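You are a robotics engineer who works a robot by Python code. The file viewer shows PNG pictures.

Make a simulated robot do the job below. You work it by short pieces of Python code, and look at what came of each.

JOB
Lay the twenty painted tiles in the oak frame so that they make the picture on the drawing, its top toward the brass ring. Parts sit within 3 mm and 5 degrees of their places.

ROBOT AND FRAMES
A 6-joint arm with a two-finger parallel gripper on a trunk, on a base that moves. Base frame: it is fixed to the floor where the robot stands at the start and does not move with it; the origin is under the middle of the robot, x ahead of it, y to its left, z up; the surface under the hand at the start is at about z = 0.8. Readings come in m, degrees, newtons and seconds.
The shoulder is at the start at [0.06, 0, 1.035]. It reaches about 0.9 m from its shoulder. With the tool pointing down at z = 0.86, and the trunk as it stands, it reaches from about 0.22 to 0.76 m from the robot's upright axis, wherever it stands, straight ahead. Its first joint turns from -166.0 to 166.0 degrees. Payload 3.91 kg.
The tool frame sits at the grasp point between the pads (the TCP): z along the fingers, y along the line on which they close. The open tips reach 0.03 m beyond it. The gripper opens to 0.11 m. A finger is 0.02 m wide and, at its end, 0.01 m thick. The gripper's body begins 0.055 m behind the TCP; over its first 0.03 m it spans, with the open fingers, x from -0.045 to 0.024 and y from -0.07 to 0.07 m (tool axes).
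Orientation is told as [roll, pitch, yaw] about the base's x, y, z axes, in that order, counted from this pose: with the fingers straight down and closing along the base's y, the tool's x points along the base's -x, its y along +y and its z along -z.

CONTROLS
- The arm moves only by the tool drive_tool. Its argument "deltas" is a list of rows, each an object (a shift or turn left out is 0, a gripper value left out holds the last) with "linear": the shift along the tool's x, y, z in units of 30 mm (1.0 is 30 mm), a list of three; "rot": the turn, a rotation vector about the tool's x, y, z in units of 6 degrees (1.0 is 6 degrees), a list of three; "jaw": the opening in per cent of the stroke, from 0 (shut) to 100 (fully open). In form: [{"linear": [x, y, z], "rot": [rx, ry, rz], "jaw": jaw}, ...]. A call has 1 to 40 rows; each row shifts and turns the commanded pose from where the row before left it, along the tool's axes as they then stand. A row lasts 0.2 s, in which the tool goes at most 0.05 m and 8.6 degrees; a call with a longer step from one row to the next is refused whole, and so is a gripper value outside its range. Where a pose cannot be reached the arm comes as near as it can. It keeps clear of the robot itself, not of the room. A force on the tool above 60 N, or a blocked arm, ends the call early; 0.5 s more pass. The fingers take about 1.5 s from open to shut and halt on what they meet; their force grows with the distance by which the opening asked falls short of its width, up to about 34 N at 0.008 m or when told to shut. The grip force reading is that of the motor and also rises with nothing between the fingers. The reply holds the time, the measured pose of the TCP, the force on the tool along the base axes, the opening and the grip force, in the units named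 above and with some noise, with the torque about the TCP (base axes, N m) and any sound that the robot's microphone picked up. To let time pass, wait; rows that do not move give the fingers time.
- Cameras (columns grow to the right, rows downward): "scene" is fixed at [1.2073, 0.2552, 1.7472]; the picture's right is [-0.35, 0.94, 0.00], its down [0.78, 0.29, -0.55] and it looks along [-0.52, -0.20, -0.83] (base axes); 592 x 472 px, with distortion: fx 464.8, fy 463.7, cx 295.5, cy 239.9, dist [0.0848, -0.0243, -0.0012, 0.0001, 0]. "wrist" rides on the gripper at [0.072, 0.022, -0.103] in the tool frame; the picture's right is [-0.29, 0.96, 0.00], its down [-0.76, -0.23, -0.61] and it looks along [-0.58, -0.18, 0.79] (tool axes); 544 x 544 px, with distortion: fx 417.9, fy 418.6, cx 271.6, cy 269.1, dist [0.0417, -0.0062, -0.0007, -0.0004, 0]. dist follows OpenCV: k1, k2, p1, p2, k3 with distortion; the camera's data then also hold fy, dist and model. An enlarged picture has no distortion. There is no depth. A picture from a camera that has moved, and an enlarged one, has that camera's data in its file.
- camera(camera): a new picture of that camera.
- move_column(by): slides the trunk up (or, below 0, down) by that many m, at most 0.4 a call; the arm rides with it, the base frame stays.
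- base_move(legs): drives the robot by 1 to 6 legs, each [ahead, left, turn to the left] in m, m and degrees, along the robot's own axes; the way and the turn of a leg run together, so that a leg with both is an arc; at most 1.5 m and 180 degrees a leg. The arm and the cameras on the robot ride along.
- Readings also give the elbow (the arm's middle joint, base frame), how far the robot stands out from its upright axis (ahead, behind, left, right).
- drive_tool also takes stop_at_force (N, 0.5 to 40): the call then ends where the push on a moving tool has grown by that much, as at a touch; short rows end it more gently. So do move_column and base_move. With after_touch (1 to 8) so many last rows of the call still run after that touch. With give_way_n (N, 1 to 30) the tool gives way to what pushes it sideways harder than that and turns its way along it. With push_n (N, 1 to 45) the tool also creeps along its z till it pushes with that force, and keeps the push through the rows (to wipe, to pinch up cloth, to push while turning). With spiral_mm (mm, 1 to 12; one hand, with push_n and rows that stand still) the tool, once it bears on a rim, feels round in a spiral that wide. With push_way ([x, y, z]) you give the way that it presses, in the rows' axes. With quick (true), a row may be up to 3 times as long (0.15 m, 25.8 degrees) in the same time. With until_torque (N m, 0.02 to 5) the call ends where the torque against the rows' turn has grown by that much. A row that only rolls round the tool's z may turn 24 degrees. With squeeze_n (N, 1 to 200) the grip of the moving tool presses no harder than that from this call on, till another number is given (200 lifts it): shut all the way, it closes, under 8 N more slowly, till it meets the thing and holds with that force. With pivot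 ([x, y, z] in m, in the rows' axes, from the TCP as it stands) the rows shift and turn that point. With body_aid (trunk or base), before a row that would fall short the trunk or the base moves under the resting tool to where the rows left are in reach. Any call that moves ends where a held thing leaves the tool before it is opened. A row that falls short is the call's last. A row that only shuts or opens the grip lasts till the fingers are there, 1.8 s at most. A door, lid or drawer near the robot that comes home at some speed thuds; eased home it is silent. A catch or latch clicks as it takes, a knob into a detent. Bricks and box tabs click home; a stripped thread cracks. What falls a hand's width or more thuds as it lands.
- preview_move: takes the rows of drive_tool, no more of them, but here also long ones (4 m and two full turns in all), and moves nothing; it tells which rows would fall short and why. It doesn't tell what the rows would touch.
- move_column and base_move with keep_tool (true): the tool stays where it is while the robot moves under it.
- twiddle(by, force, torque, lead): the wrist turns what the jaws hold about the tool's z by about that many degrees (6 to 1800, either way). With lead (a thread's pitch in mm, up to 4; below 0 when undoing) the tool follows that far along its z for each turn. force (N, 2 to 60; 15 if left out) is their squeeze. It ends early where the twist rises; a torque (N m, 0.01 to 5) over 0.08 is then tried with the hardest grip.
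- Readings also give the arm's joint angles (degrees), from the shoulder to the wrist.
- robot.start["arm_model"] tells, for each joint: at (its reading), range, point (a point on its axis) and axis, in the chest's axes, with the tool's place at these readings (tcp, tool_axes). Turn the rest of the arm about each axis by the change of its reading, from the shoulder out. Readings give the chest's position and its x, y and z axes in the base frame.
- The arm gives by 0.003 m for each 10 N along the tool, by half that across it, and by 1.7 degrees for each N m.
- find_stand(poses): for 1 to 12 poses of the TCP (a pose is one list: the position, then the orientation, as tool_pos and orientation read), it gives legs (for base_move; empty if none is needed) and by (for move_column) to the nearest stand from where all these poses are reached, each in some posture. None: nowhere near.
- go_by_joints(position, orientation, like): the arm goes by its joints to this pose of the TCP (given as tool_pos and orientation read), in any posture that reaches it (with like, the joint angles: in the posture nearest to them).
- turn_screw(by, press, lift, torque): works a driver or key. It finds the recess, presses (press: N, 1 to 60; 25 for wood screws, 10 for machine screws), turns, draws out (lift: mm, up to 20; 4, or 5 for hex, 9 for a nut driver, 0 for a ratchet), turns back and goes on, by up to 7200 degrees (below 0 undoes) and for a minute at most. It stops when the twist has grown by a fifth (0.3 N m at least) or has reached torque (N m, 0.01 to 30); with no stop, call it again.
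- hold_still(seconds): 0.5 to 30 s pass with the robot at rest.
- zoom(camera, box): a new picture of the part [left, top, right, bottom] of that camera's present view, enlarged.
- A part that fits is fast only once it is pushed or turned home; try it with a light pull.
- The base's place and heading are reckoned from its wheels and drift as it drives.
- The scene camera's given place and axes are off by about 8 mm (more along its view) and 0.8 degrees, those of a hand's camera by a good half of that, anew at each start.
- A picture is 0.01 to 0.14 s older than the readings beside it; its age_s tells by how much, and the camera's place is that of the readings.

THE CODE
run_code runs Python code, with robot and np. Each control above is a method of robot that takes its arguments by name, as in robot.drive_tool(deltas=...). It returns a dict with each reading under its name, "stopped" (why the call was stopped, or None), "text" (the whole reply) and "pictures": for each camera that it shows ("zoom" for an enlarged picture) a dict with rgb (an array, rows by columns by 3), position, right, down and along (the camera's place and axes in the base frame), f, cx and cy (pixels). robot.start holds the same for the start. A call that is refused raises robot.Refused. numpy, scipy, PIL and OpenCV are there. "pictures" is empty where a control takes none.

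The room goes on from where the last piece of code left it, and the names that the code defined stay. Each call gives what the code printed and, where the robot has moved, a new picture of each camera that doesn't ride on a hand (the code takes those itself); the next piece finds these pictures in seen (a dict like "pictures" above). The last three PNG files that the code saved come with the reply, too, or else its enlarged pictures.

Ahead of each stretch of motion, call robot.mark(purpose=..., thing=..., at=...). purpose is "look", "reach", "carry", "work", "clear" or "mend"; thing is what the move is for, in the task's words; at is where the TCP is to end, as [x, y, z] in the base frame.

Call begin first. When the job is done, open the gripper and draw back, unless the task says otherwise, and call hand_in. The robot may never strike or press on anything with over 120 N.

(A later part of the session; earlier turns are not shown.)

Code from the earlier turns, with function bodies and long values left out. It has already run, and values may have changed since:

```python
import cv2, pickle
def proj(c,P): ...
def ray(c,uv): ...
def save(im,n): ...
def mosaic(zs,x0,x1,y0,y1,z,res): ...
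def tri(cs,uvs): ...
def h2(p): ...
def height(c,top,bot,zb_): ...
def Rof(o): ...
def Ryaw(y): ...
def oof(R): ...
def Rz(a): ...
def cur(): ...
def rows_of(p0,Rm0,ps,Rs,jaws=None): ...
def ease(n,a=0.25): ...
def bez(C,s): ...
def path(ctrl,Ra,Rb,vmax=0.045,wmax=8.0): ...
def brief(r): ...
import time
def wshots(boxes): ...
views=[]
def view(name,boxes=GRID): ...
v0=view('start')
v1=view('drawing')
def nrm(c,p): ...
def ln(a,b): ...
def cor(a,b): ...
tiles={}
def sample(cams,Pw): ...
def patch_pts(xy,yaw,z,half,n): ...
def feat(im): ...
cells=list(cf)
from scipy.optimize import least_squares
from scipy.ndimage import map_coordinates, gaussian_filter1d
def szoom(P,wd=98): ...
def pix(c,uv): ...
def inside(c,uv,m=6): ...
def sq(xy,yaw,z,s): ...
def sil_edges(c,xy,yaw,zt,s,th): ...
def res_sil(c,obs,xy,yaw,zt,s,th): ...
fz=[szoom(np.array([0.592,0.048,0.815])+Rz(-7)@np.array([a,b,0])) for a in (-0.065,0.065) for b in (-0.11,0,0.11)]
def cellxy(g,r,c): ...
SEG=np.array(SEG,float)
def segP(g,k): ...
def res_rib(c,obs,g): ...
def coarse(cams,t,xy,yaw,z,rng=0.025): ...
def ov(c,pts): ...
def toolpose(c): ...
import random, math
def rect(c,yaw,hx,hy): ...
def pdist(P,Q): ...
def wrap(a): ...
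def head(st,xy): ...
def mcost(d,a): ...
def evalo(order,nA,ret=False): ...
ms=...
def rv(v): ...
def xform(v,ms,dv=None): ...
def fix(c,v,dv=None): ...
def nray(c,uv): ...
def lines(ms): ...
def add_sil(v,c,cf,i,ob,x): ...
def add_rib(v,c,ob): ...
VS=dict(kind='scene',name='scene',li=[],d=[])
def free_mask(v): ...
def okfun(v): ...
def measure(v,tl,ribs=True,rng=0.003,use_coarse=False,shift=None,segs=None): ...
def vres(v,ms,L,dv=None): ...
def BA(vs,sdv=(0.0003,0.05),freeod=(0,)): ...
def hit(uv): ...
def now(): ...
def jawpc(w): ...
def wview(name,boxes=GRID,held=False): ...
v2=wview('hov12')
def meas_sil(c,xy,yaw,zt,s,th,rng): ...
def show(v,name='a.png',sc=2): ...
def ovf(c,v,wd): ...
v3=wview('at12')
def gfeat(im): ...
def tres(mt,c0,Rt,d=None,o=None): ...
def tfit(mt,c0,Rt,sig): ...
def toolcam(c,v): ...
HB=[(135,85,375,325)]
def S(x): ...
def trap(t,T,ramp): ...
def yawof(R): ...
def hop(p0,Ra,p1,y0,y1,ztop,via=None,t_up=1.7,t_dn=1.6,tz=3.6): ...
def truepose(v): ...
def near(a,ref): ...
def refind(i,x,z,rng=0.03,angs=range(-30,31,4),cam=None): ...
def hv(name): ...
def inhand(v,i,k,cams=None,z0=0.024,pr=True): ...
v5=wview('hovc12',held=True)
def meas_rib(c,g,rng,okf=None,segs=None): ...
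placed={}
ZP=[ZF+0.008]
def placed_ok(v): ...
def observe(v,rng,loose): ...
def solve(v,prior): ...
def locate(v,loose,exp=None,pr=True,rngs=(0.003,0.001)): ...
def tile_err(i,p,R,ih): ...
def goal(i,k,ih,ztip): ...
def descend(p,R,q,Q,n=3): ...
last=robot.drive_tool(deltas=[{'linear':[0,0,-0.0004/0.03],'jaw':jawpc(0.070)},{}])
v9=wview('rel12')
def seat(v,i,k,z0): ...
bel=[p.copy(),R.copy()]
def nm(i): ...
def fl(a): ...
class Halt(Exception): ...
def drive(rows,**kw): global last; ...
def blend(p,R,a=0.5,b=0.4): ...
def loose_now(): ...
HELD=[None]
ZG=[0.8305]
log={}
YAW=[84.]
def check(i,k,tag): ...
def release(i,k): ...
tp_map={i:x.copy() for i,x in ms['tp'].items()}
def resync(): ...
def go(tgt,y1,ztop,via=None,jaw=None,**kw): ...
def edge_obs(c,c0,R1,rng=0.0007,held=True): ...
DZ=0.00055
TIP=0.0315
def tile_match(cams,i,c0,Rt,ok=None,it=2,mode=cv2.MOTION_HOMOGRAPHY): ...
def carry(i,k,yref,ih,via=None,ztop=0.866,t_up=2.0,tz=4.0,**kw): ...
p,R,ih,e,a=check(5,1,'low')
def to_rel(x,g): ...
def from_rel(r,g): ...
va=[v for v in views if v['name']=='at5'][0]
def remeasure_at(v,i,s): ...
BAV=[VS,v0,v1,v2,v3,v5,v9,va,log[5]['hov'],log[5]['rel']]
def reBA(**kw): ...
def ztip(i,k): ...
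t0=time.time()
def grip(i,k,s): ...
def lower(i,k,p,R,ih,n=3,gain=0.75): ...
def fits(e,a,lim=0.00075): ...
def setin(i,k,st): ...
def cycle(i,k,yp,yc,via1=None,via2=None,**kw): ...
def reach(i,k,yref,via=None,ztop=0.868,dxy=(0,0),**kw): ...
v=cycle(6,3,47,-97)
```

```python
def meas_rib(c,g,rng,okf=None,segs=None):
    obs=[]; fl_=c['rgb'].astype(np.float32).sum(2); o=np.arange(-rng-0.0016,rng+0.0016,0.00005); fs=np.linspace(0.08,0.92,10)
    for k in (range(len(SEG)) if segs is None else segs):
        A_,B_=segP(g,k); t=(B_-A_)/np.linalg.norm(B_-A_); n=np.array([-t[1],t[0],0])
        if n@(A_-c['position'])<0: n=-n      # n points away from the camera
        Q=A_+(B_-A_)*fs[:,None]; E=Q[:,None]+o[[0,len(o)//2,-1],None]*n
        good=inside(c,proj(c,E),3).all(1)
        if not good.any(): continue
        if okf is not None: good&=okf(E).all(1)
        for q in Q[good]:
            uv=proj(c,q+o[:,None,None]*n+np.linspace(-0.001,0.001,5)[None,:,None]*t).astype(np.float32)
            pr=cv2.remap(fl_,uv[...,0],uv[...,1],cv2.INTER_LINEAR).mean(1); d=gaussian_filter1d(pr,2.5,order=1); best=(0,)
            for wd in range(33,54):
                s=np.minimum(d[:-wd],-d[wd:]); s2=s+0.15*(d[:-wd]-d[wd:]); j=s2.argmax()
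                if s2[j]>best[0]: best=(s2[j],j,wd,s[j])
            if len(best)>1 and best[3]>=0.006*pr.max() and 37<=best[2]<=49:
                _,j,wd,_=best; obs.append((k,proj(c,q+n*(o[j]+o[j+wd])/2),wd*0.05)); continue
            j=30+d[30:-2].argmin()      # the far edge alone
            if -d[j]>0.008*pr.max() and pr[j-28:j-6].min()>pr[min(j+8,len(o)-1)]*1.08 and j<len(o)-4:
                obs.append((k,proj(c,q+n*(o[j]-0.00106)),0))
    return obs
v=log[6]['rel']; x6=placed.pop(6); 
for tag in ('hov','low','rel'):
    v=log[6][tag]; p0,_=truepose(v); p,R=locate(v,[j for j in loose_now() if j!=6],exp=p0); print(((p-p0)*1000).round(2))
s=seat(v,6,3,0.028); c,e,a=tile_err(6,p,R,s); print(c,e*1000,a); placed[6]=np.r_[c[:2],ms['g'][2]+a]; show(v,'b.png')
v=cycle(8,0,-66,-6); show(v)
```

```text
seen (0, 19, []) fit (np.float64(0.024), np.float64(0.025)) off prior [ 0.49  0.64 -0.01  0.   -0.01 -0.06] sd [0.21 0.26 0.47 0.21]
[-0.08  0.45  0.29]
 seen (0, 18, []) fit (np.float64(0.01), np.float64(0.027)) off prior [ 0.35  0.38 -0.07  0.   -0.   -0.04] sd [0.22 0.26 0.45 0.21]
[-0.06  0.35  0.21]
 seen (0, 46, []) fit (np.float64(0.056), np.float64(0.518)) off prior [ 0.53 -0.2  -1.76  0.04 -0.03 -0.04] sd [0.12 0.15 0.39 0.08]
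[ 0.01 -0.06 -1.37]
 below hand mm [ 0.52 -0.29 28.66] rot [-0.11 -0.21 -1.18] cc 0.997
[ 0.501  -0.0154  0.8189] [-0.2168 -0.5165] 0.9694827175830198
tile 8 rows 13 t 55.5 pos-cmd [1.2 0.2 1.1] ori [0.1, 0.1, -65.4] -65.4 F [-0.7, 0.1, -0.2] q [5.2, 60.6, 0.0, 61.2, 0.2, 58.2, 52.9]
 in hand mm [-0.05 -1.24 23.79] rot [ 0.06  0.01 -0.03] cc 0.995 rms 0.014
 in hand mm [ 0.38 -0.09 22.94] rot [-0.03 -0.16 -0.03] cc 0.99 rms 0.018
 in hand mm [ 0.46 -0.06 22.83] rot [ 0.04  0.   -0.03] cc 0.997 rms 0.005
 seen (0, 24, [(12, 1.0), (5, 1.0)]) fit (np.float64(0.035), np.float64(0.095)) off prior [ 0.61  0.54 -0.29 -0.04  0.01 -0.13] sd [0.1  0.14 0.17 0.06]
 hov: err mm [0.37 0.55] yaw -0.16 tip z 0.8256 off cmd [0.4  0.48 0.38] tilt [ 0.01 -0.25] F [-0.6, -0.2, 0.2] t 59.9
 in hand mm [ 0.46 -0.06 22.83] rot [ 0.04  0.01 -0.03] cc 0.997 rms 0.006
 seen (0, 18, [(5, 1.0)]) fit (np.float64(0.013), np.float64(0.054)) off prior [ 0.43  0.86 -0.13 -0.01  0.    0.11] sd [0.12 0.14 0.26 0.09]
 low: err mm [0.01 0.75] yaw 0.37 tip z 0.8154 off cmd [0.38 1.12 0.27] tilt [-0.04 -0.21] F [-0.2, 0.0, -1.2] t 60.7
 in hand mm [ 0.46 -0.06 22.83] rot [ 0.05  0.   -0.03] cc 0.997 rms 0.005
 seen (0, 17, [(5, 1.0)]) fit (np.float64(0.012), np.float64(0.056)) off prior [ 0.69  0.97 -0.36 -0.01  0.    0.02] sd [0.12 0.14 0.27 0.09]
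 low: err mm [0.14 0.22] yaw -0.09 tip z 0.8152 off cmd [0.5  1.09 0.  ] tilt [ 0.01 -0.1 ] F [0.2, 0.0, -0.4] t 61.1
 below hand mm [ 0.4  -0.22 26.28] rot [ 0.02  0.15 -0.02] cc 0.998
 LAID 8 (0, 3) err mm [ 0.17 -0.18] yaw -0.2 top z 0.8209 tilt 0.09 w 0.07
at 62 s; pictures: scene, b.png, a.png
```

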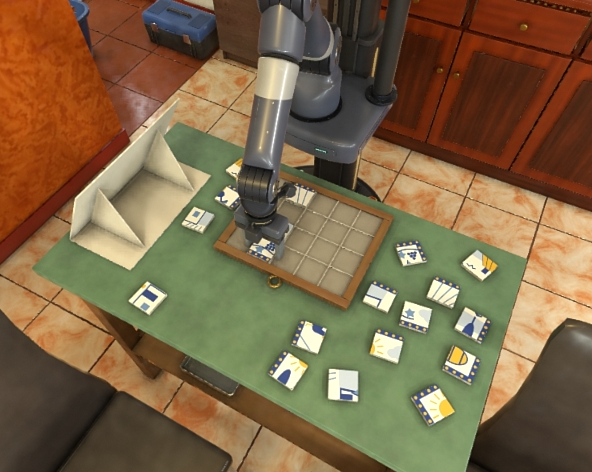

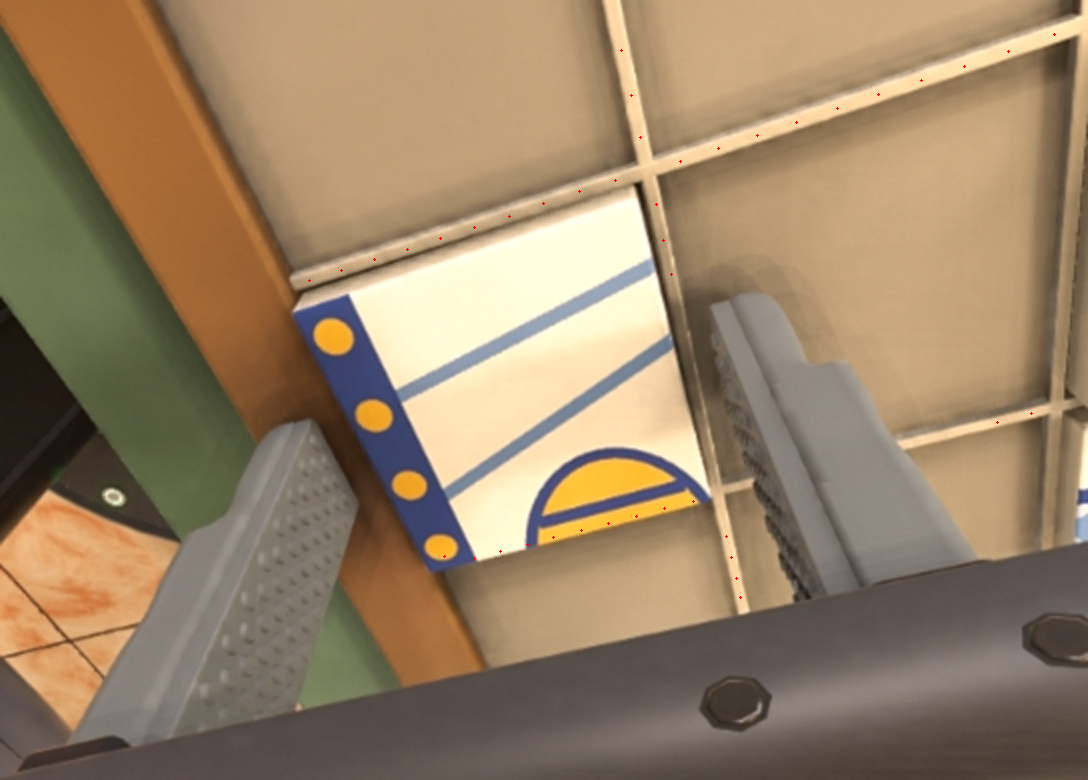

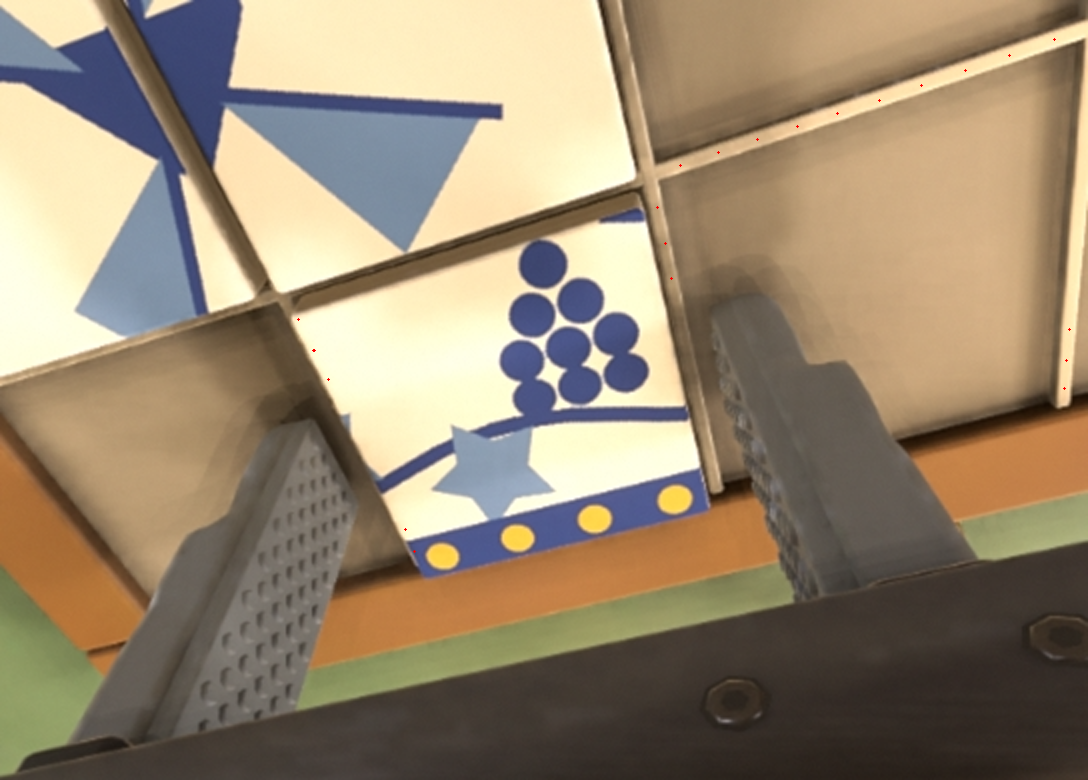

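```python
def placed_ok(v):
    ok=okfun(v); o=fix(v['full'],v)['position']; xs=list(placed.values())
    if v.get('just') is not None: xs.append(np.r_[cellxy(ms['g'],*tiles[v['just']]['cell']),ms['g'][2]])
    def f(P):
        r=ok(P)
        for x in xs:
            for z in (ms['g'][4],ZP[0]):
                X=o+(P-o)*((z-o[2])/(P[...,2]-o[2]))[...,None]; L=(X-np.r_[x[:2],z])@Rz(x[2])
                r=r&(np.abs(L[...,:2]).max(-1)>0.0295)
        return r
    return f
def laid(v,i,k,exp):
    v['just']=i; s=seat(v,i,k,exp[2]-ZP[0])
    p,R=locate(v,[j for j in loose_now() if j!=i],exp=exp,pr=False); c,e,a=tile_err(i,p,R,s); n=(R@s[1])[:,2]; tilt=np.degrees(np.arccos(n[2]))
    print(' LAID',i,tiles[i]['cell'],'err mm',(e*1000).round(2),'yaw',round(a,2),'top z',round(c[2],4),'tilt',round(tilt,2))
    placed[i]=np.r_[c[:2],ms['g'][2]+a]; return p,R,c,tilt
def release(i,k):
    robot.mark(purpose='clear',thing=nm(i),at=fl(bel[0]))
    drive([{'jaw':jawpc(0.070)}]); HELD[0]=None
    v=wview('rel%d'%i); v['h']=wshots(HB); log[i]['rel']=v
    p,R,c,tilt=laid(v,i,k,truepose(log[i]['low'])[0]); blend(p,R)
    if tilt>1.3 or c[2]>ZP[0]+0.0011: show(v); raise Halt('not seated?')
    return v
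del placed[8]; del placed[6]
laid(log[6]['rel'],6,3,truepose(log[6]['low'])[0]); laid(log[8]['rel'],8,0,truepose(log[8]['low'])[0])
def scene_check(ids):
    for i in ids:
        x=placed[i]; cf=fix(szoom(np.r_[x[:2],ZP[0]]),VS); c0,Rt=np.r_[x[:2],ZP[0]],Rz(x[2]); mt=tile_match([cf],i,c0,Rt,mode=cv2.MOTION_AFFINE)
        if mt is None or mt['cc']<0.985: print('  scene',i,'hidden'); continue
        c0,Rt,e=tfit(mt,c0,Rt,[9,9,0.001,0.001,0.001,9]); g=ms['g']; y=np.degrees(np.arctan2(Rt[1,0],Rt[0,0]))
        print('  scene',i,'err mm',((Rz(-g[2])@np.r_[c0[:2]-cellxy(g,*tiles[i]['cell']),0])[:2]*1000).round(2),'yaw',round(y-g[2],2),'vs wrist',((c0[:2]-x[:2])*1000).round(2),'rms',round(e,3))
v=cycle(7,3,-11,-96); show(v)
scene_check(list(placed))
```

```text
below hand mm [ 0.52 -0.28 28.65] rot [-0.1  -0.2  -1.17] cc 0.997
 LAID 6 (3, 3) err mm [-0.24  0.03] yaw 0.97 top z 0.8209 tilt 0.18
 below hand mm [ 0.4  -0.22 26.27] rot [ 0.02  0.15 -0.02] cc 0.998
 LAID 8 (0, 3) err mm [ 0.18 -0.09] yaw -0.19 top z 0.8209 tilt 0.14
tile 7 rows 12 t 64.7 pos-cmd [ 0.3 -0.3  0.4] ori [0.2, -0.2, -11.2] -11.1 F [0.1, 0.7, 0.2] q [3.7, 85.0, 0.0, 10.1, 0.3, 84.8, 0.2]
 in hand mm [ 1.53  0.58 23.62] rot [ 0.55  0.15 -0.03] cc 0.998 rms 0.015
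 in hand mm [ 1.93 -0.1  23.99] rot [0.45 0.01 0.13] cc 0.998 rms 0.012
 in hand mm [ 2.01 -0.07 23.89] rot [ 0.24 -0.05  0.12] cc 0.997 rms 0.012
 seen (0, 62, []) fit (np.float64(0.025), np.float64(0.067)) off prior [ 0.6   1.35  0.17 -0.01 -0.04 -0.09] sd [0.13 0.1  0.17 0.05]
 hov: err mm [-0.18  1.04] yaw 0.02 tip z 0.8266 off cmd [-0.11  1.01  0.29] tilt [-0.01 -0.08] F [-0.5, 0.4, -0.8] t 69.2
 in hand mm [ 1.99 -0.08 23.95] rot [0.3  0.03 0.14] cc 0.997 rms 0.011
 seen (0, 51, []) fit (np.float64(0.013), np.float64(0.051)) off prior [ 1.25  0.57 -0.16 -0.   -0.02 -0.01] sd [0.12 0.09 0.18 0.05]
 low: err mm [ 0.39 -0.19] yaw 0.05 tip z 0.8152 off cmd [ 0.3   0.52 -0.03] tilt [-0.   -0.02] F [0.9, 0.4, 0.1] t 70.2
 below hand mm [ 1.62  0.08 25.74] rot [ 0.03 -0.1   0.11] cc 0.998
 LAID 7 (2, 1) err mm [ 0.16 -0.29] yaw 0.06 top z 0.8209 tilt 0.2
  scene 12 err mm [-0.14  0.13] yaw -0.09 vs wrist [-0.07  0.17] rms 0.045
  scene 5 err mm [ 0.28 -0.1 ] yaw 0.03 vs wrist [-0.05 -0.11] rms 0.029
  scene 6 err mm [-0.25 -0.09] yaw 0.94 vs wrist [-0.03 -0.12] rms 0.011
  scene 8 err mm [ 0.16 -0.16] yaw -0.15 vs wrist [-0.03 -0.07] rms 0.009
  scene 7 hidden
at 71 s; pictures: scene, a.png
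```

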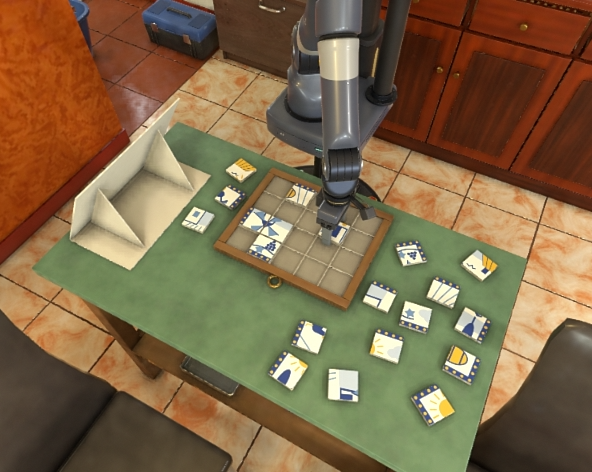

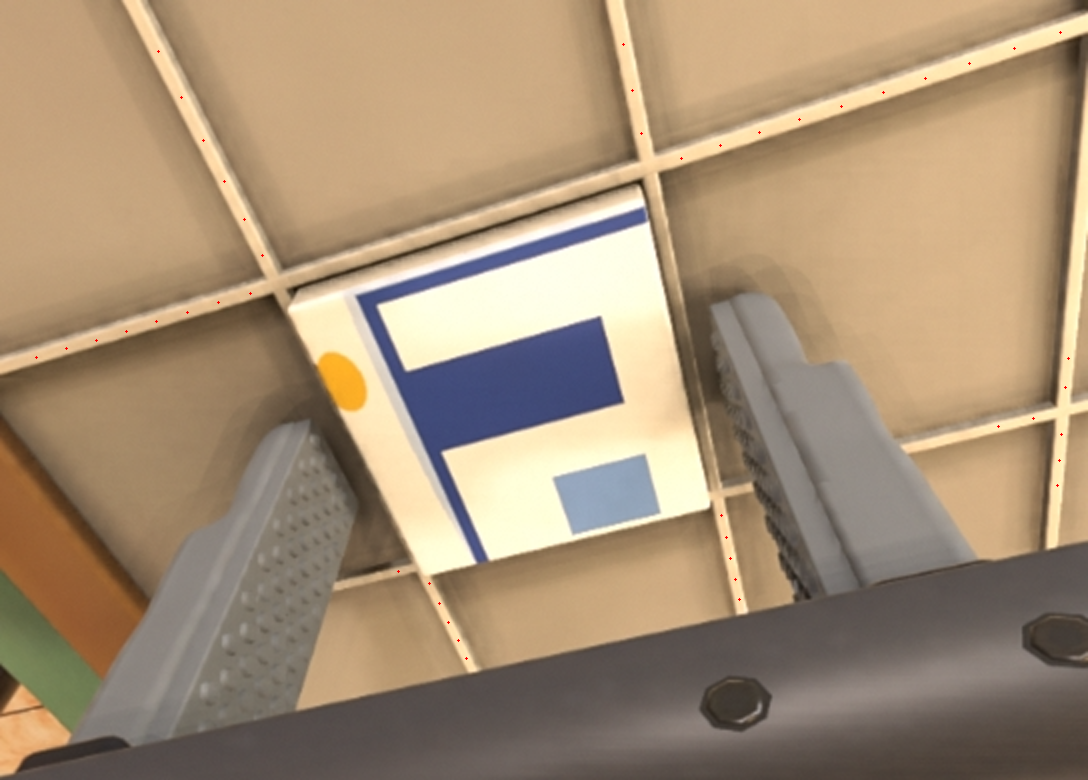

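```python
g=ms['g']; U=Rz(g[2]); dB=U@np.array([0.02,0.28,0]); base=np.array(last['robot x, y, heading']); print(base,dB)
nb=base[:2]+dB[:2]; print({i:round(float(np.linalg.norm(ms['tp'][i][:2]-nb)),3) for i in loose_now()})
x=ms['tp'][13]; y1=near(x[2]+90,-89); pre=np.r_[x[:2],0.885]-dB
robot.mark(purpose='reach',thing=nm(13),at=fl(np.r_[x[:2],ZG[0]]))
go(pre,y1,0.885,t_dn=0.0,t_up=1.2)
leg=Rz(-base[2])@dB
last=robot.base_move(legs=[[float(leg[0]),float(leg[1]),0.0]]); print(last['text'])
STAND=2; bel[0]=bel[0]+dB
v=wview('standB'); vB=v; v['gone']=tuple(placed)
print(measure(v,[13,15,16,14,1,2,4],ribs=False,use_coarse=True,rng=0.002)); show(v)
```

```text
[ 0.155  -0.0857 -7.4   ] [0.0488 0.2764 0.    ]
{1: 0.714, 2: 0.712, 3: 0.726, 4: 0.643, 9: 0.618, 10: 0.52, 11: 0.473, 13: 0.608, 14: 0.634, 15: 0.533, 16: 0.497, 17: 0.551, 18: 0.469, 19: 0.368, 20: 0.414}
t: 74.9
tool_pos: [0.7992, 0.302, 0.8853]
orientation: [0.0, 0.1, -87.9]
contact_force: [0.4, -0.1, 0.1]
moment: [0.03, 0.04, 0.02]
width: 0.0697
gripper_force: 0.1
joint angles: [-19.1, 52.5, 0.0, 66.4, 0.0, 61.0, 100.0]
elbow: [0.526, 0.2399, 1.281]
trunk travel left (down, up): [-0.475, 0.115]
robot x, y, heading: [0.2034, 0.1925, -6.9]
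stands out: [0.64, 0.296, 0.296, 0.296]
chest position: [0.2033, 0.1943, 1.0344]
chest axes: [[0.9925, -0.1225, -0.001], [0.1225, 0.9925, -0.001], [0.0011, 0.0008, 1.0]]
{13: 51}
at 75 s; pictures: scene, a.png
```

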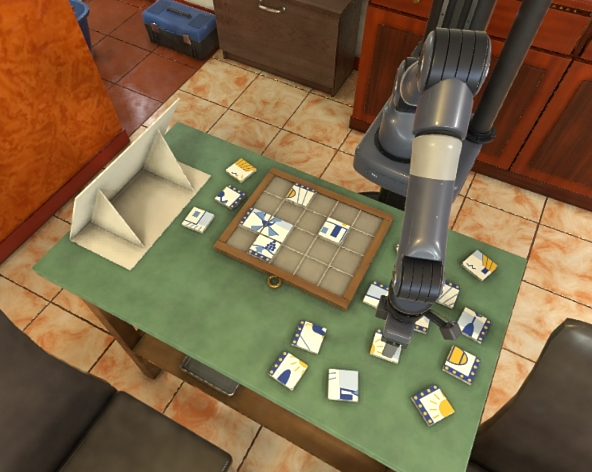

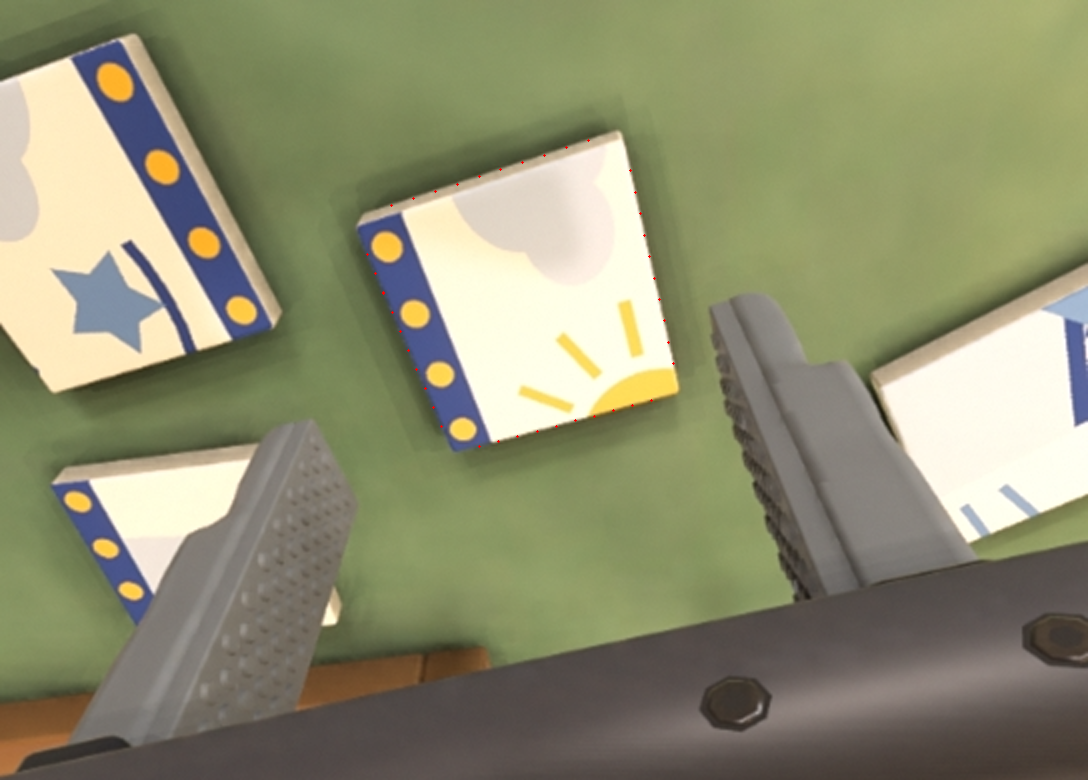

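```python
def fit_od(vs,st):
    L=lines(ms); sc=np.array([1e-3]*3+[1.]*3); sg=np.array([.7,.7,.7,.1,.1,.15])
    def fun(y):
        m=dict(ms); m['od']=dict(ms['od']); m['od'][st]=y[:3]*[1e-3,1e-3,1]; out=[y[:3]/[15,15,1.5]]
        for j,v in enumerate(vs):
            dv=y[3+6*j:9+6*j]*sc; r=vres(v,m,L,dv)/0.0003; pr=np.r_[(v['p']-v['tp'][0])/2,0,0,0]
            out+=[r/(1+(r/0.7)**2)**0.25,(dv-pr)/sc/sg]
        return np.concatenate(out)
    f=least_squares(fun,np.r_[ms['od'][st]/[1e-3,1e-3,1],np.zeros(6*len(vs))]); ms['od'][st]=f.x[:3]*[1e-3,1e-3,1]
    for j,v in enumerate(vs): v['dv']=f.x[3+6*j:9+6*j]*sc
    print('od',ms['od'][st],[ (v['dv']/sc).round(2) for v in vs])
fit_od([vB],2); print(measure(vB,[13,15,16,2],ribs=False,rng=0.0012)); fit_od([vB],2)
p,R=truepose(vB); print(p,oof(R),bel[0],oof(bel[1]))
bel[0]=p.copy(); bel[1]=Rz(wrap(yawof(R)-yawof(bel[1])))@bel[1]; blend(None,R); YAW[0]=near(yawof(R),YAW[0])
i,k=13,1; x=ms['tp'][i]; y1=near(x[2]+90,-89); tgt=np.r_[x[:2],ZG[0]]
ps,Rs=path([bel[0],tgt+[0,0,0.03],tgt+[0,0,0.02],tgt],bel[1],Ryaw(y1),vmax=0.025); drive(rows_of(bel[0],bel[1],ps,Rs)); YAW[0]=y1
v=wview('at13'); v['h']=wshots(HB); v['gone']=tuple(placed); log[13]=dict(at=v,k=k,cmd=tgt); brief(last)
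s=inhand(v,i,k)
if s is None or abs(s[0][1])>0.005 or not 0.0215<s[0][2]<0.0262: raise Halt('check')
ih=grip(i,k,s); st=carry(i,k,84,ih); show(log[13]['hov'])
```

```text
od [ 0.0026 -0.0017 -0.0558] [array([ 0.41, -0.1 , -0.08, -0.  ,  0.  ,  0.  ])]
{13: 53, 15: 38, 16: 14}
od [ 0.0029 -0.0019 -0.0032] [array([ 0.41, -0.1 ,  0.03,  0.02, -0.02,  0.  ])]
[0.8017 0.3001 0.8851] [ -0.0337  -0.0887 -88.0466] [0.8019 0.298  0.885 ] [  0.      -0.     -88.1486]
{'t': 76.0, 'tool_pos': [0.7999, 0.2997, 0.8308], 'orientation': [0.0, 0.0, -87.9], 'contact_force': [-0.2, 0.2, 0.9], 'width': 0.0697, 'gripper_force': 0.1, 'joint angles': [-18.9, 57.9, 0.0, 67.2, 0.0, 54.8, 99.8], 'stopped': None}
 in hand mm [-0.67 -0.07 22.84] rot [-0.01  0.16  0.14] cc 0.998 rms 0.031
 in hand mm [-0.83 -0.13 22.97] rot [0.02 0.11 0.15] cc 0.997 rms 0.016
 in hand mm [-0.9  -0.19 23.08] rot [-0.16 -0.09  0.06] cc 0.997 rms 0.013
 seen (0, 24, []) fit (np.float64(0.021), np.float64(0.042)) off prior [-1.77 -0.73  0.11 -0.    0.02 -0.02] sd [0.16 0.24 0.42 0.12]
 hov: err mm [-0.77 -0.95] yaw 0.11 tip z 0.8255 off cmd [-0.97 -0.99  0.23] tilt [-0.06 -0.16] F [-0.5, -0.7, -0.7] t 83.1
at 83 s; pictures: scene, a.png
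```

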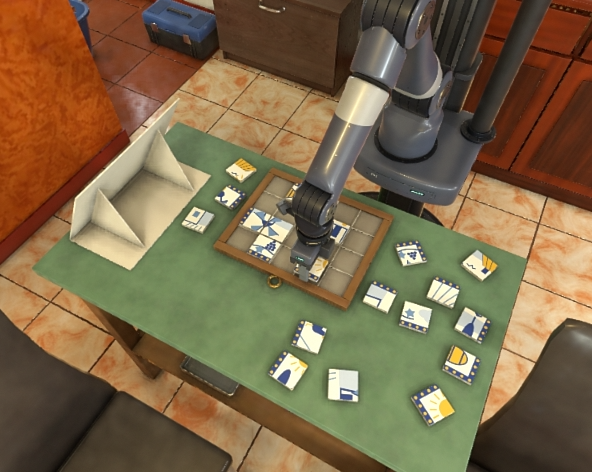

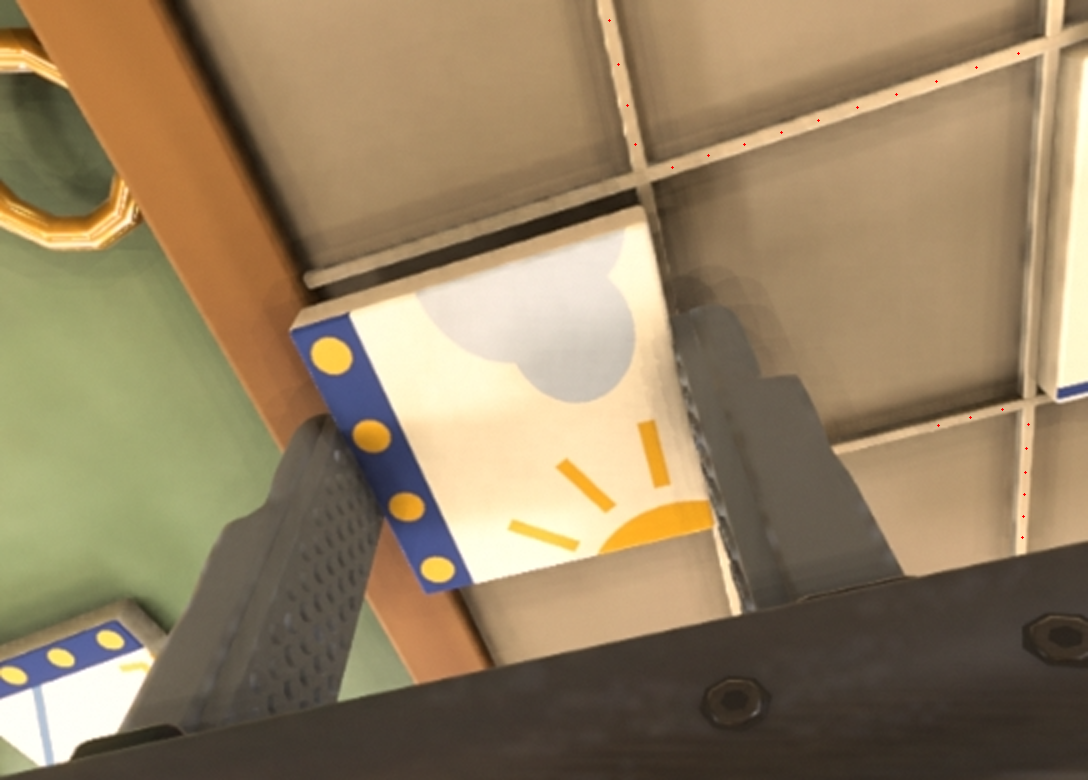

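```python
pre=truepose(log[13]['hov']); fit_od([vB,log[13]['hov']],2); print(truepose(log[13]['hov'])[0]-pre[0])
v=setin(13,1,st)
v=cycle(4,0,91,-6); show(v)
```

```text
od [ 0.0012 -0.0018 -0.1152] [array([ 1.47,  0.26,  0.03,  0.04, -0.02,  0.1 ]), array([-1.84, -0.71,  0.77, -0.  ,  0.02,  0.05])]
[ 0.     -0.0001  0.0001]
 in hand mm [-0.89 -0.19 23.09] rot [-0.16 -0.17  0.04] cc 0.997 rms 0.011
 seen (0, 24, []) fit (np.float64(0.017), np.float64(0.05)) off prior [-0.83 -0.72 -0.35 -0.01 -0.    0.13] sd [0.15 0.24 0.39 0.12]
 low: err mm [-0.15 -0.  ] yaw 0.02 tip z 0.8173 off cmd [-0.96 -0.77 -0.2 ] tilt [-0.17 -0.13] F [-0.2, 0.0, -0.7] t 84.0
 below hand mm [-0.91 -0.22 27.92] rot [ 0.   -0.07  0.11] cc 0.998
 LAID 13 (0, 1) err mm [-0.44 -0.34] yaw -0.11 top z 0.8205 tilt 0.22
tile 4 rows 9 t 86.8 pos-cmd [-1.1  1.1  0.5] ori [-0.2, -0.2, 90.8] 90.9 F [0.6, -0.9, -0.4] q [-2.7, 62.2, 0.0, 57.9, 0.2, 59.5, -95.2]
 in hand mm [-0.46  0.57 23.3 ] rot [-0.2  -0.03 -0.32] cc 0.999 rms 0.011
 in hand mm [-0.44 -0.25 23.2 ] rot [-0.19  0.01 -0.12] cc 0.998 rms 0.008
 in hand mm [-0.47 -0.24 23.28] rot [-0.32  0.05 -0.15] cc 0.998 rms 0.006
 seen (0, 4, []) fit (np.float64(0.015), np.float64(0.058)) off prior [-1.19  0.12 -0.37 -0.01  0.01  0.1 ] sd [0.64 1.2  0.73 0.28]
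 hov: err mm [-1.01 -0.39] yaw 0.07 tip z 0.8256 off cmd [-1.11 -0.16  0.07] tilt [-0.3  -0.14] F [-0.4, -0.3, -1.5] t 92.1
 in hand mm [-0.47 -0.24 23.29] rot [-0.31  0.09 -0.14] cc 0.998 rms 0.006
 seen (0, 4, []) fit (np.float64(0.023), np.float64(0.023)) off prior [-0.9   0.09 -0.3  -0.01  0.01  0.08] sd [0.65 1.2  0.73 0.28]
 low: err mm [-0.11 -0.05] yaw -0.18 tip z 0.8155 off cmd [-0.93 -0.08  0.07] tilt [-0.34 -0.01] F [1.2, 0.2, -0.2] t 93.0
 below hand mm [-0.67 -0.32 27.14] rot [-0.42 -0.14 -0.11] cc 0.999
 LAID 4 (3, 1) err mm [ 0.08 -0.38] yaw -0.2 top z 0.8202 tilt 0.17
at 94 s; pictures: scene, a.png
```

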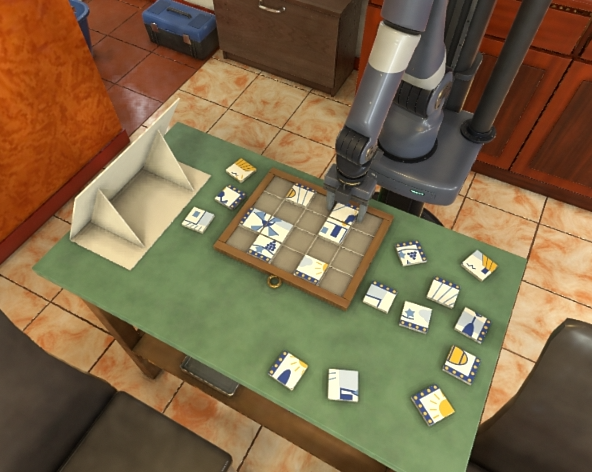

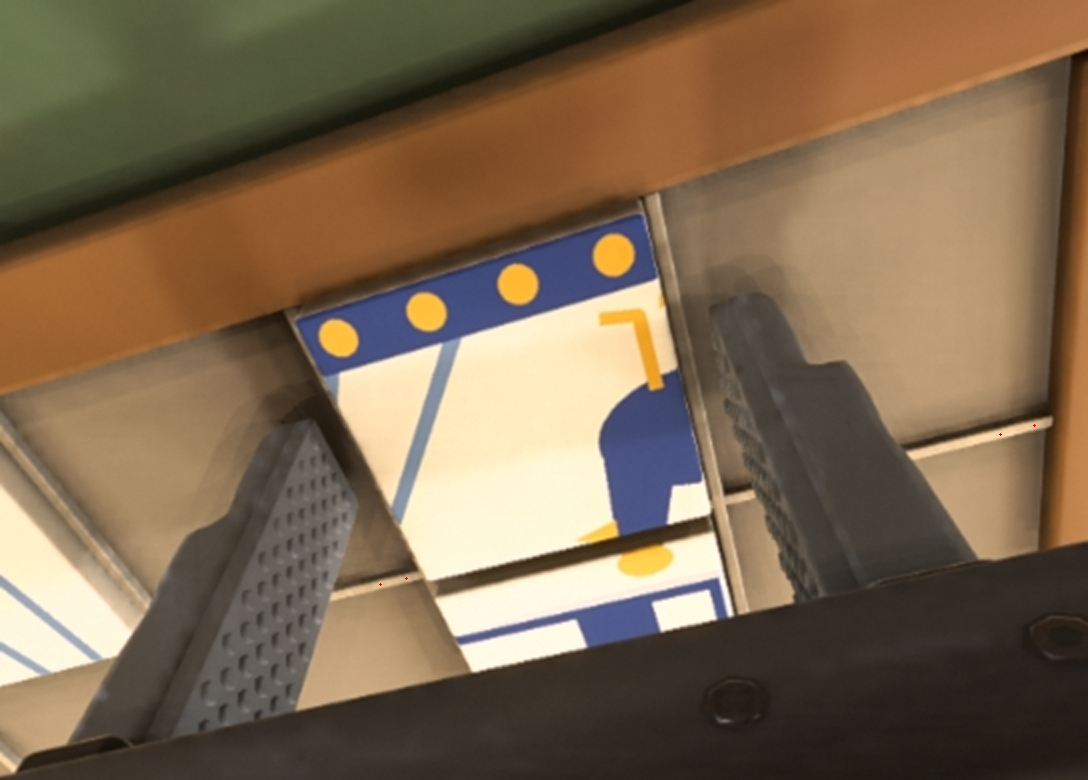

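```python
PO=np.arange(-24,25)*0.00005
def prep_edges(i):
    tp=tiles[i]['tpl']; tb=cv2.GaussianBlur(tp,(0,0),1.5); gy,gx=np.gradient(tb,axis=(0,1))
    J=[cv2.GaussianBlur((a*b).sum(2),(0,0),2.0) for a,b in((gx,gx),(gx,gy),(gy,gy))]
    gm=np.sqrt((gx**2+gy**2).sum(2)); coh=np.hypot(J[0]-J[2],2*J[1])/(J[0]+J[2]+1e-6); gm=gm*(coh>0.8); gm[:8]=gm[-8:]=0; gm[:,:8]=0; gm[:,-8:]=0
    P=[];Nn=[];T=[]
    for r in range(4,228,14):
        for q in range(4,228,14):
            b=gm[r:r+14,q:q+14]; j=np.unravel_index(b.argmax(),b.shape)
            if b[j]<7: continue
            y,x=r+j[0],q+j[1]; an=0.5*np.arctan2(2*J[1][y,x],J[0][y,x]-J[2][y,x]); n=np.array([np.cos(an),np.sin(an)]); t=np.array([-n[1],n[0]])
            uv=(np.array([x,y])+PO[:,None,None]/0.00025*n+np.linspace(-2,2,3)[None,:,None]*t).astype(np.float32)
            pr=cv2.remap(tp,uv[...,0],uv[...,1],cv2.INTER_CUBIC).mean(1); pr=pr-pr.mean(0)
            P.append([0.029-(y+0.5)*0.00025,0.029-(x+0.5)*0.00025,0]); Nn.append([-n[1],-n[0],0]); T.append(pr/np.linalg.norm(pr))
    tiles[i]['E']=(np.array(P),np.array(Nn),np.array(T,np.float32))
for i in tiles: prep_edges(i)
print({i:len(t['E'][0]) for i,t in tiles.items()})
def edge_match(cams,i,c0,Rt,ok,rng,thr=0.9):
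    P,Nn,T=tiles[i]['E']; m=int(rng/0.00005); o=np.arange(-24-m,25+m)*0.00005
    Pw=c0+P@Rt.T; Nw=Nn@Rt.T; Tw=np.cross(Rt[:,2],Nw); ends=Pw[:,None]+np.array([o[0],0,o[-1]])[:,None]*Nw[:,None]
    todo=np.ones(len(P),bool) if ok is None else ok(Pw[:,None]+np.array([-0.0015,0,0.0015])[:,None]*Nw[:,None]).all(1); out=[]
    for c in cams:
        g_=todo&inside(c,proj(c,ends),2).all(1); todo&=~g_
        for j in np.where(g_)[0]:
            uv=proj(c,Pw[j]+o[:,None,None]*Nw[j]+np.linspace(-.0005,.0005,3)[None,:,None]*Tw[j]).astype(np.float32)
            pr=cv2.remap(c['rgb'],uv[...,0],uv[...,1],cv2.INTER_CUBIC).astype(np.float32).mean(1)
            Wn=np.lib.stride_tricks.sliding_window_view(pr,49,axis=0).transpose(0,2,1); Wn=Wn-Wn.mean(1,keepdims=True); nr=np.linalg.norm(Wn,axis=(1,2))
            s=(Wn*T[j]).sum((1,2))/(nr+1e-6); b=s.argmax()
            if s[b]>thr and nr[b]>60 and 0<b<len(s)-1: out.append((j,Pw[j]+Nw[j]*(b-m)*0.00005))
    if len(out)<3: return None
    j=[a for a,_ in out]; d=np.array([b for _,b in out])-cams[0]['position']; d/=np.linalg.norm(d,axis=1)[:,None]
    return dict(i=i,cc=1,P=P[j],N=Nn[j],d=d,o=np.array(cams[0]['position']))
# rim lines: (offset beyond the grid's edge, height over the rib tops)
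RIM={'it':[-0.0010,0.0015],'ib':[-0.0011,-0.0027],'ot':[0.0190,0.0015],'ob':[0.0190,-0.0163]}
def rim_obs(cams,ok,okin,rng):
    g=ms['g']; U=Rz(g[2]); C=np.array([g[0],g[1],g[4]]); out=[]; o=np.arange(-rng-0.001,rng+0.001,0.00005); cp=cams[0]['position']
    for n,h,w_ in ((U[:,0],2*g[3],2.5*g[3]),(-U[:,0],2*g[3],2.5*g[3]),(U[:,1],2.5*g[3],2*g[3]),(-U[:,1],2.5*g[3],2*g[3])):
        t=np.cross([0,0,1],n); ss=np.arange(-w_+0.006,w_-0.004,0.0088); ss=ss[np.abs((ss+w_+g[3]/2)%g[3]-g[3]/2)>0.004]
        for side in 'io':
            dist=(cp-C)@n-h-RIM[side+'t'][0]
            if abs(dist)<0.012: continue
            key=side+('t' if (dist>0)==(side=='i') else 'b'); a,z=RIM[key]; sg=-1 if side=='i' else 1
            Q=C+n*(h+a)+[0,0,z]+ss[:,None]*t; E=Q[:,None]+o[[0,len(o)//2,-1],None]*n
            todo=(okin if side=='i' else ok)(E).all(1)
            for c in cams:
                g_=todo&inside(c,proj(c,E),3).all(1); todo&=~g_
                for q in Q[g_]:
                    uv=proj(c,q+sg*o[:,None,None]*n+np.linspace(-.001,.001,5)[None,:,None]*t).astype(np.float32)
                    pr=cv2.remap(c['rgb'],uv[...,0],uv[...,1],cv2.INTER_LINEAR).astype(np.float32).mean(1); r=gaussian_filter1d(pr[:,1]/(pr[:,0]+1),1.5)
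                    r0,r1=np.median(r[:10]),np.median(r[-10:])
                    if r0>0.76 or r1<r0+0.1: continue
                    j=np.where(r<(r0+r1)/2)[0][-1]; gm=np.linalg.norm(gaussian_filter1d(pr,2,axis=0,order=1),axis=1); lo=max(j-5,0); j=lo+gm[lo:j+6].argmax()
                    d=q+sg*o[j]*n-cp; out.append((key,n,h,d/np.linalg.norm(d),sg*o[j]))
    return out
def rim_res(ob,Q,o):
    g=ms['g']; C=np.array([g[0],g[1],g[4]]); az=np.array([RIM[x[0]] for x in ob]); n=np.array([x[1] for x in ob]); h=np.array([x[2] for x in ob]); d=np.array([x[3] for x in ob])@Q.T
    X=o+d*((g[4]+az[:,1]-o[2])/d[:,2])[:,None]; return ((X-C)*n).sum(1)-h-az[:,0]
data=[]
sv=dict(placed)
for v,upto in ((v5,0),(v9,1),(log[5]['hov'],1),(log[5]['rel'],2),(log[6]['rel'],3),(log[8]['hov'],3),(log[8]['rel'],4),(log[7]['hov'],4),(log[13]['hov'],5),(log[13]['rel'],6),(None,0)):
    placed.clear(); placed.update({j:sv[j] for j in [12,5,6,8,7,13][:upto]})
    if v is None: cams=[fix(c,VS) for c in fz]; al=lambda P:np.ones(P.shape[:-1],bool); ob=rim_obs(cams,al,al,0.003)
    else: cams=[fix(c,v) for c in v['z']]; ob=rim_obs(cams,okfun(v),placed_ok(v),0.003)
    for key in RIM:
        for n in {tuple(x[1].round(2)) for x in ob}:
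            s=[x for x in ob if x[0]==key and tuple(x[1].round(2))==n]
            if len(s)>=3: e=np.array([x[4] for x in s])*1000; tn=np.median([x[3]@x[1]/-x[3][2] for x in s]); data.append((key,tn,np.median(e))); print(v['name'] if v else 'scene',key,n[:2],len(s),'tan',round(tn,2),'off',np.median(e).round(2),'mad',np.median(np.abs(e-np.median(e))).round(2))
placed.clear(); placed.update(sv)
```

```text
{1: 140, 2: 79, 3: 120, 4: 101, 5: 94, 6: 145, 7: 107, 8: 146, 9: 97, 10: 119, 11: 138, 12: 119, 13: 114, 14: 157, 15: 119, 16: 89, 17: 113, 18: 140, 19: 171, 20: 101}
hovc12 it (np.float64(-0.1), np.float64(-0.99)) 11 tan -0.27 off 0.05 mad 0.05
hovc12 ib (np.float64(0.99), np.float64(-0.1)) 4 tan 0.81 off 0.05 mad 0.0
hovc12 ob (np.float64(-0.1), np.float64(-0.99)) 10 tan -0.11 off -0.4 mad 0.0
rel12 it (np.float64(-0.1), np.float64(-0.99)) 12 tan -0.31 off 0.1 mad 0.05
rel12 ib (np.float64(0.99), np.float64(-0.1)) 3 tan 0.85 off -0.3 mad 0.0
rel12 ob (np.float64(-0.1), np.float64(-0.99)) 11 tan -0.14 off -0.4 mad 0.0
hov5 ib (np.float64(0.99), np.float64(-0.1)) 4 tan 0.8 off -0.05 mad 0.0
rel5 ib (np.float64(0.99), np.float64(-0.1)) 3 tan 0.84 off -0.3 mad 0.0
rel6 ib (np.float64(-0.99), np.float64(0.1)) 6 tan 0.4 off -0.02 mad 0.07
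rel6 ot (np.float64(-0.99), np.float64(0.1)) 8 tan 0.56 off -0.3 mad 0.0
hov8 ib (np.float64(0.99), np.float64(-0.1)) 3 tan 0.66 off -0.05 mad 0.0
hov8 ib (np.float64(-0.1), np.float64(-0.99)) 4 tan 0.8 off 0.08 mad 0.02
hov8 ot (np.float64(0.99), np.float64(-0.1)) 3 tan 0.82 off -0.5 mad 0.0
rel8 ib (np.float64(-0.1), np.float64(-0.99)) 3 tan 0.85 off -0.1 mad 0.0
rel8 ot (np.float64(0.99), np.float64(-0.1)) 8 tan 0.88 off -0.55 mad 0.0
hov7 ib (np.float64(-0.99), np.float64(0.1)) 5 tan 0.79 off -0.15 mad 0.0
hov13 ib (np.float64(0.99), np.float64(-0.1)) 6 tan 0.38 off -0.82 mad 0.02
hov13 ot (np.float64(0.99), np.float64(-0.1)) 6 tan 0.53 off -0.65 mad 0.0
rel13 ib (np.float64(0.99), np.float64(-0.1)) 6 tan 0.4 off -0.2 mad 0.0
rel13 ot (np.float64(0.99), np.float64(-0.1)) 7 tan 0.56 off -0.6 mad 0.05
scene it (np.float64(0.99), np.float64(-0.1)) 30 tan -0.5 off -0.02 mad 0.02
scene it (np.float64(0.1), np.float64(0.99)) 24 tan -0.14 off 0.05 mad 0.05
scene ib (np.float64(-0.1), np.float64(-0.99)) 24 tan 0.47 off -0.05 mad 0.0
scene ib (np.float64(-0.99), np.float64(0.1)) 30 tan 0.76 off -0.22 mad 0.02
scene ot (np.float64(-0.1), np.float64(-0.99)) 24 tan 0.49 off -0.5 mad 0.05
scene ot (np.float64(-0.99), np.float64(0.1)) 30 tan 0.79 off -0.45 mad 0.05
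scene ob (np.float64(0.99), np.float64(-0.1)) 28 tan -0.47 off -0.9 mad 0.05
scene ob (np.float64(0.1), np.float64(0.99)) 24 tan -0.11 off -0.4 mad 0.05
at 94 s; pictures: none, as the robot has not moved
```

```python
RIM={'it':[-0.00095,0.0015],'ib':[-0.0012,-0.0027],'ot':[0.0185,0.0015],'ob':[0.01875,-0.0149]}
def observe(v,rng,loose):
    measure(v,loose,ribs=False,rng=max(rng,0.0012)); okr=placed_ok(v); ok=okfun(v); cams=[fix(c,v) for c in v['z']]; n0=len(v['li'])
    for c,cf in zip(v['z'],cams): add_rib(v,c,meas_rib(cf,ms['g'],rng,okr))
    v['mt']=[]; Q,o=xform(v,ms)
    for i,x in placed.items():
        if not ok(patch_pts(x[:2],x[2],ZP[0],0.029,8)).any(): continue
        mt=edge_match(cams,i,np.r_[x[:2],ZP[0]],Rz(x[2]),ok,min(rng,0.0022))
        if mt is not None: mt['dn']=mt['d']@Q; v['mt'].append(mt)
    v['rim']=[(k_,n,h,d@Q,e) for k_,n,h,d,e in rim_obs(cams,ok,okr,rng)]
    v['sm']=None
    if v.get('sz') is not None:
        i,ih=v['ih']; p,R=truepose(v); v['sm']=edge_match([fix(v['sz'],VS)],i,p+R@ih[0],R@ih[1],None,min(rng,0.0022),thr=0.94)
    return dict(sil=n0,rib=len(v['li'])-n0,rim=len(v['rim']),tiles={m['i']:len(m['P']) for m in v['mt']},scene=0 if v['sm'] is None else len(v['sm']['P']))
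def solve(v,prior):
    L=lines(ms); sg=np.array([1.2,1.2,0.6,0.12,0.12,0.3]); sc=np.array([1e-3]*3+[1.]*3)
    def rs(y):
        dv=y*sc; r={}; Q,o=xform(v,ms,dv)
        if v['li']: r['line']=(vres(v,ms,L,dv),1)
        for m in v['mt']: x=placed[m['i']]; r[m['i']]=(tres(m,np.r_[x[:2],ZP[0]],Rz(x[2]),m['dn']@Q.T,o),min(1,math.sqrt(12/len(m['P']))))
        if v['rim']: r['rim']=(rim_res(v['rim'],Q,o),np.array([0.45 if x[0]=='ib' else 0.7 for x in v['rim']]))
        if v['sm'] is not None:
            p,R=truepose(dict(v,dv=dv)); ih=v['ih'][1]; r['scene']=(tres(v['sm'],p+R@ih[0],R@ih[1]),min(1,math.sqrt(12/len(v['sm']['P']))))
        return r
    def fun(y):
        out=[(y-prior/sc)/sg]
        for r,w_ in rs(y).values(): r=r/0.0003; out.append(w_*r/(1+(r/0.7)**2)**0.3)
        return np.concatenate(out)
    f=least_squares(fun,v.get('dv',prior)/sc); v['dv']=f.x*sc; v['cov']=np.linalg.inv(f.jac.T@f.jac)
    return {k_:round(float(np.median(np.abs(r)))*1000,2) for k_,(r,_) in rs(f.x).items()}
def check(i,k,tag):
    v=wview(tag+str(i),held=True); v['h']=wshots(HB); ih=inhand(v,i,k,pr=(tag=='hov')); v['ih']=(i,ih); v['sz']=szoom(bel[0]+bel[1]@ih[0])
    p,R=locate(v,loose_now(),exp=bel[0]); c,e,a=tile_err(i,p,R,ih)
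    print(' %s: err mm'%tag,(e*1000).round(2),'yaw',round(a,2),'tip z',round(p[2]-TIP,4),'off cmd',((p-bel[0])*1000).round(2),'tilt',oof(R)[:2].round(2),'F',last['contact_force'],'t',last['t'])
    log[i][tag]=v
    if np.sqrt(np.diag(v['cov']))[:2].max()>0.45: show(v); raise Halt('weak fix')
    return p,R,ih,e,a
del placed[4]; del placed[13]
laid(log[13]['rel'],13,1,truepose(log[13]['low'])[0])
v=log[4]['low']; ih=inhand(v,4,0); p,R=locate(v,loose_now(),exp=truepose(v)[0]); print(tile_err(4,p,R,ih))
p,R,c,tl=laid(log[4]['rel'],4,0,p); blend(p,R)
def scene_check(ids,upd=False):
    for i in ids:
        x=placed[i]; cf=fix(szoom(np.r_[x[:2],ZP[0]]),VS); c0,Rt=np.r_[x[:2],ZP[0]],Rz(x[2]); mt=edge_match([cf],i,c0,Rt,None,0.0018,thr=0.95)
        if mt is None or len(mt['P'])<0.45*len(tiles[i]['E'][0]): print('  scene',i,'hidden'); continue
        c0,Rt,e=tfit(mt,c0,Rt,[9,9,0.001,0.001,0.001,9]); g=ms['g']; y=np.degrees(np.arctan2(Rt[1,0],Rt[0,0]))
        print('  scene',i,'err mm',((Rz(-g[2])@np.r_[c0[:2]-cellxy(g,*tiles[i]['cell']),0])[:2]*1000).round(2),'yaw',round(y-g[2],2),'vs wrist',((c0[:2]-x[:2])*1000).round(2),'rms',round(e,3),len(mt['P']))
        if upd and e<0.08: placed[i]=np.r_[(c0[:2]+x[:2])/2,(y+x[2])/2]
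scene_check([13,7,4],True)
```

```text
below hand mm [-0.91 -0.22 27.92] rot [ 0.   -0.07  0.11] cc 0.998
 LAID 13 (0, 1) err mm [-0.43 -0.36] yaw -0.1 top z 0.8206 tilt 0.21
 in hand mm [-0.47 -0.24 23.29] rot [-0.31  0.09 -0.14] cc 0.998 rms 0.006
 seen {'sil': 0, 'rib': 3, 'rim': 32, 'tiles': {6: 20, 7: 42}, 'scene': 0} fit {'line': 0.01, 6: 0.01, 7: 0.01, 'rim': 0.01} off prior [-0.45  0.57 -0.28  0.01  0.01  0.07] sd [0.12 0.18 0.14 0.09]
(array([0.5139, 0.1083, 0.8238]), array([-0.0002,  0.0004]), np.float64(-0.1806766835308622))
 below hand mm [-0.66 -0.31 27.13] rot [-0.42 -0.12 -0.11] cc 0.999
 LAID 4 (3, 1) err mm [-0.1   0.09] yaw -0.2 top z 0.8204 tilt 0.15
  scene 13 err mm [-0.53 -0.58] yaw -0.08 vs wrist [-0.11 -0.21] rms 0.029 114
  scene 7 err mm [ 0.18 -0.44] yaw 0.09 vs wrist [-0.   -0.16] rms 0.031 107
  scene 4 err mm [-0.28  0.03] yaw -0.2 vs wrist [-0.18 -0.04] rms 0.031 89
at 94 s; pictures: 490_zoom.png, 491_zoom.png, 492_zoom.png
```

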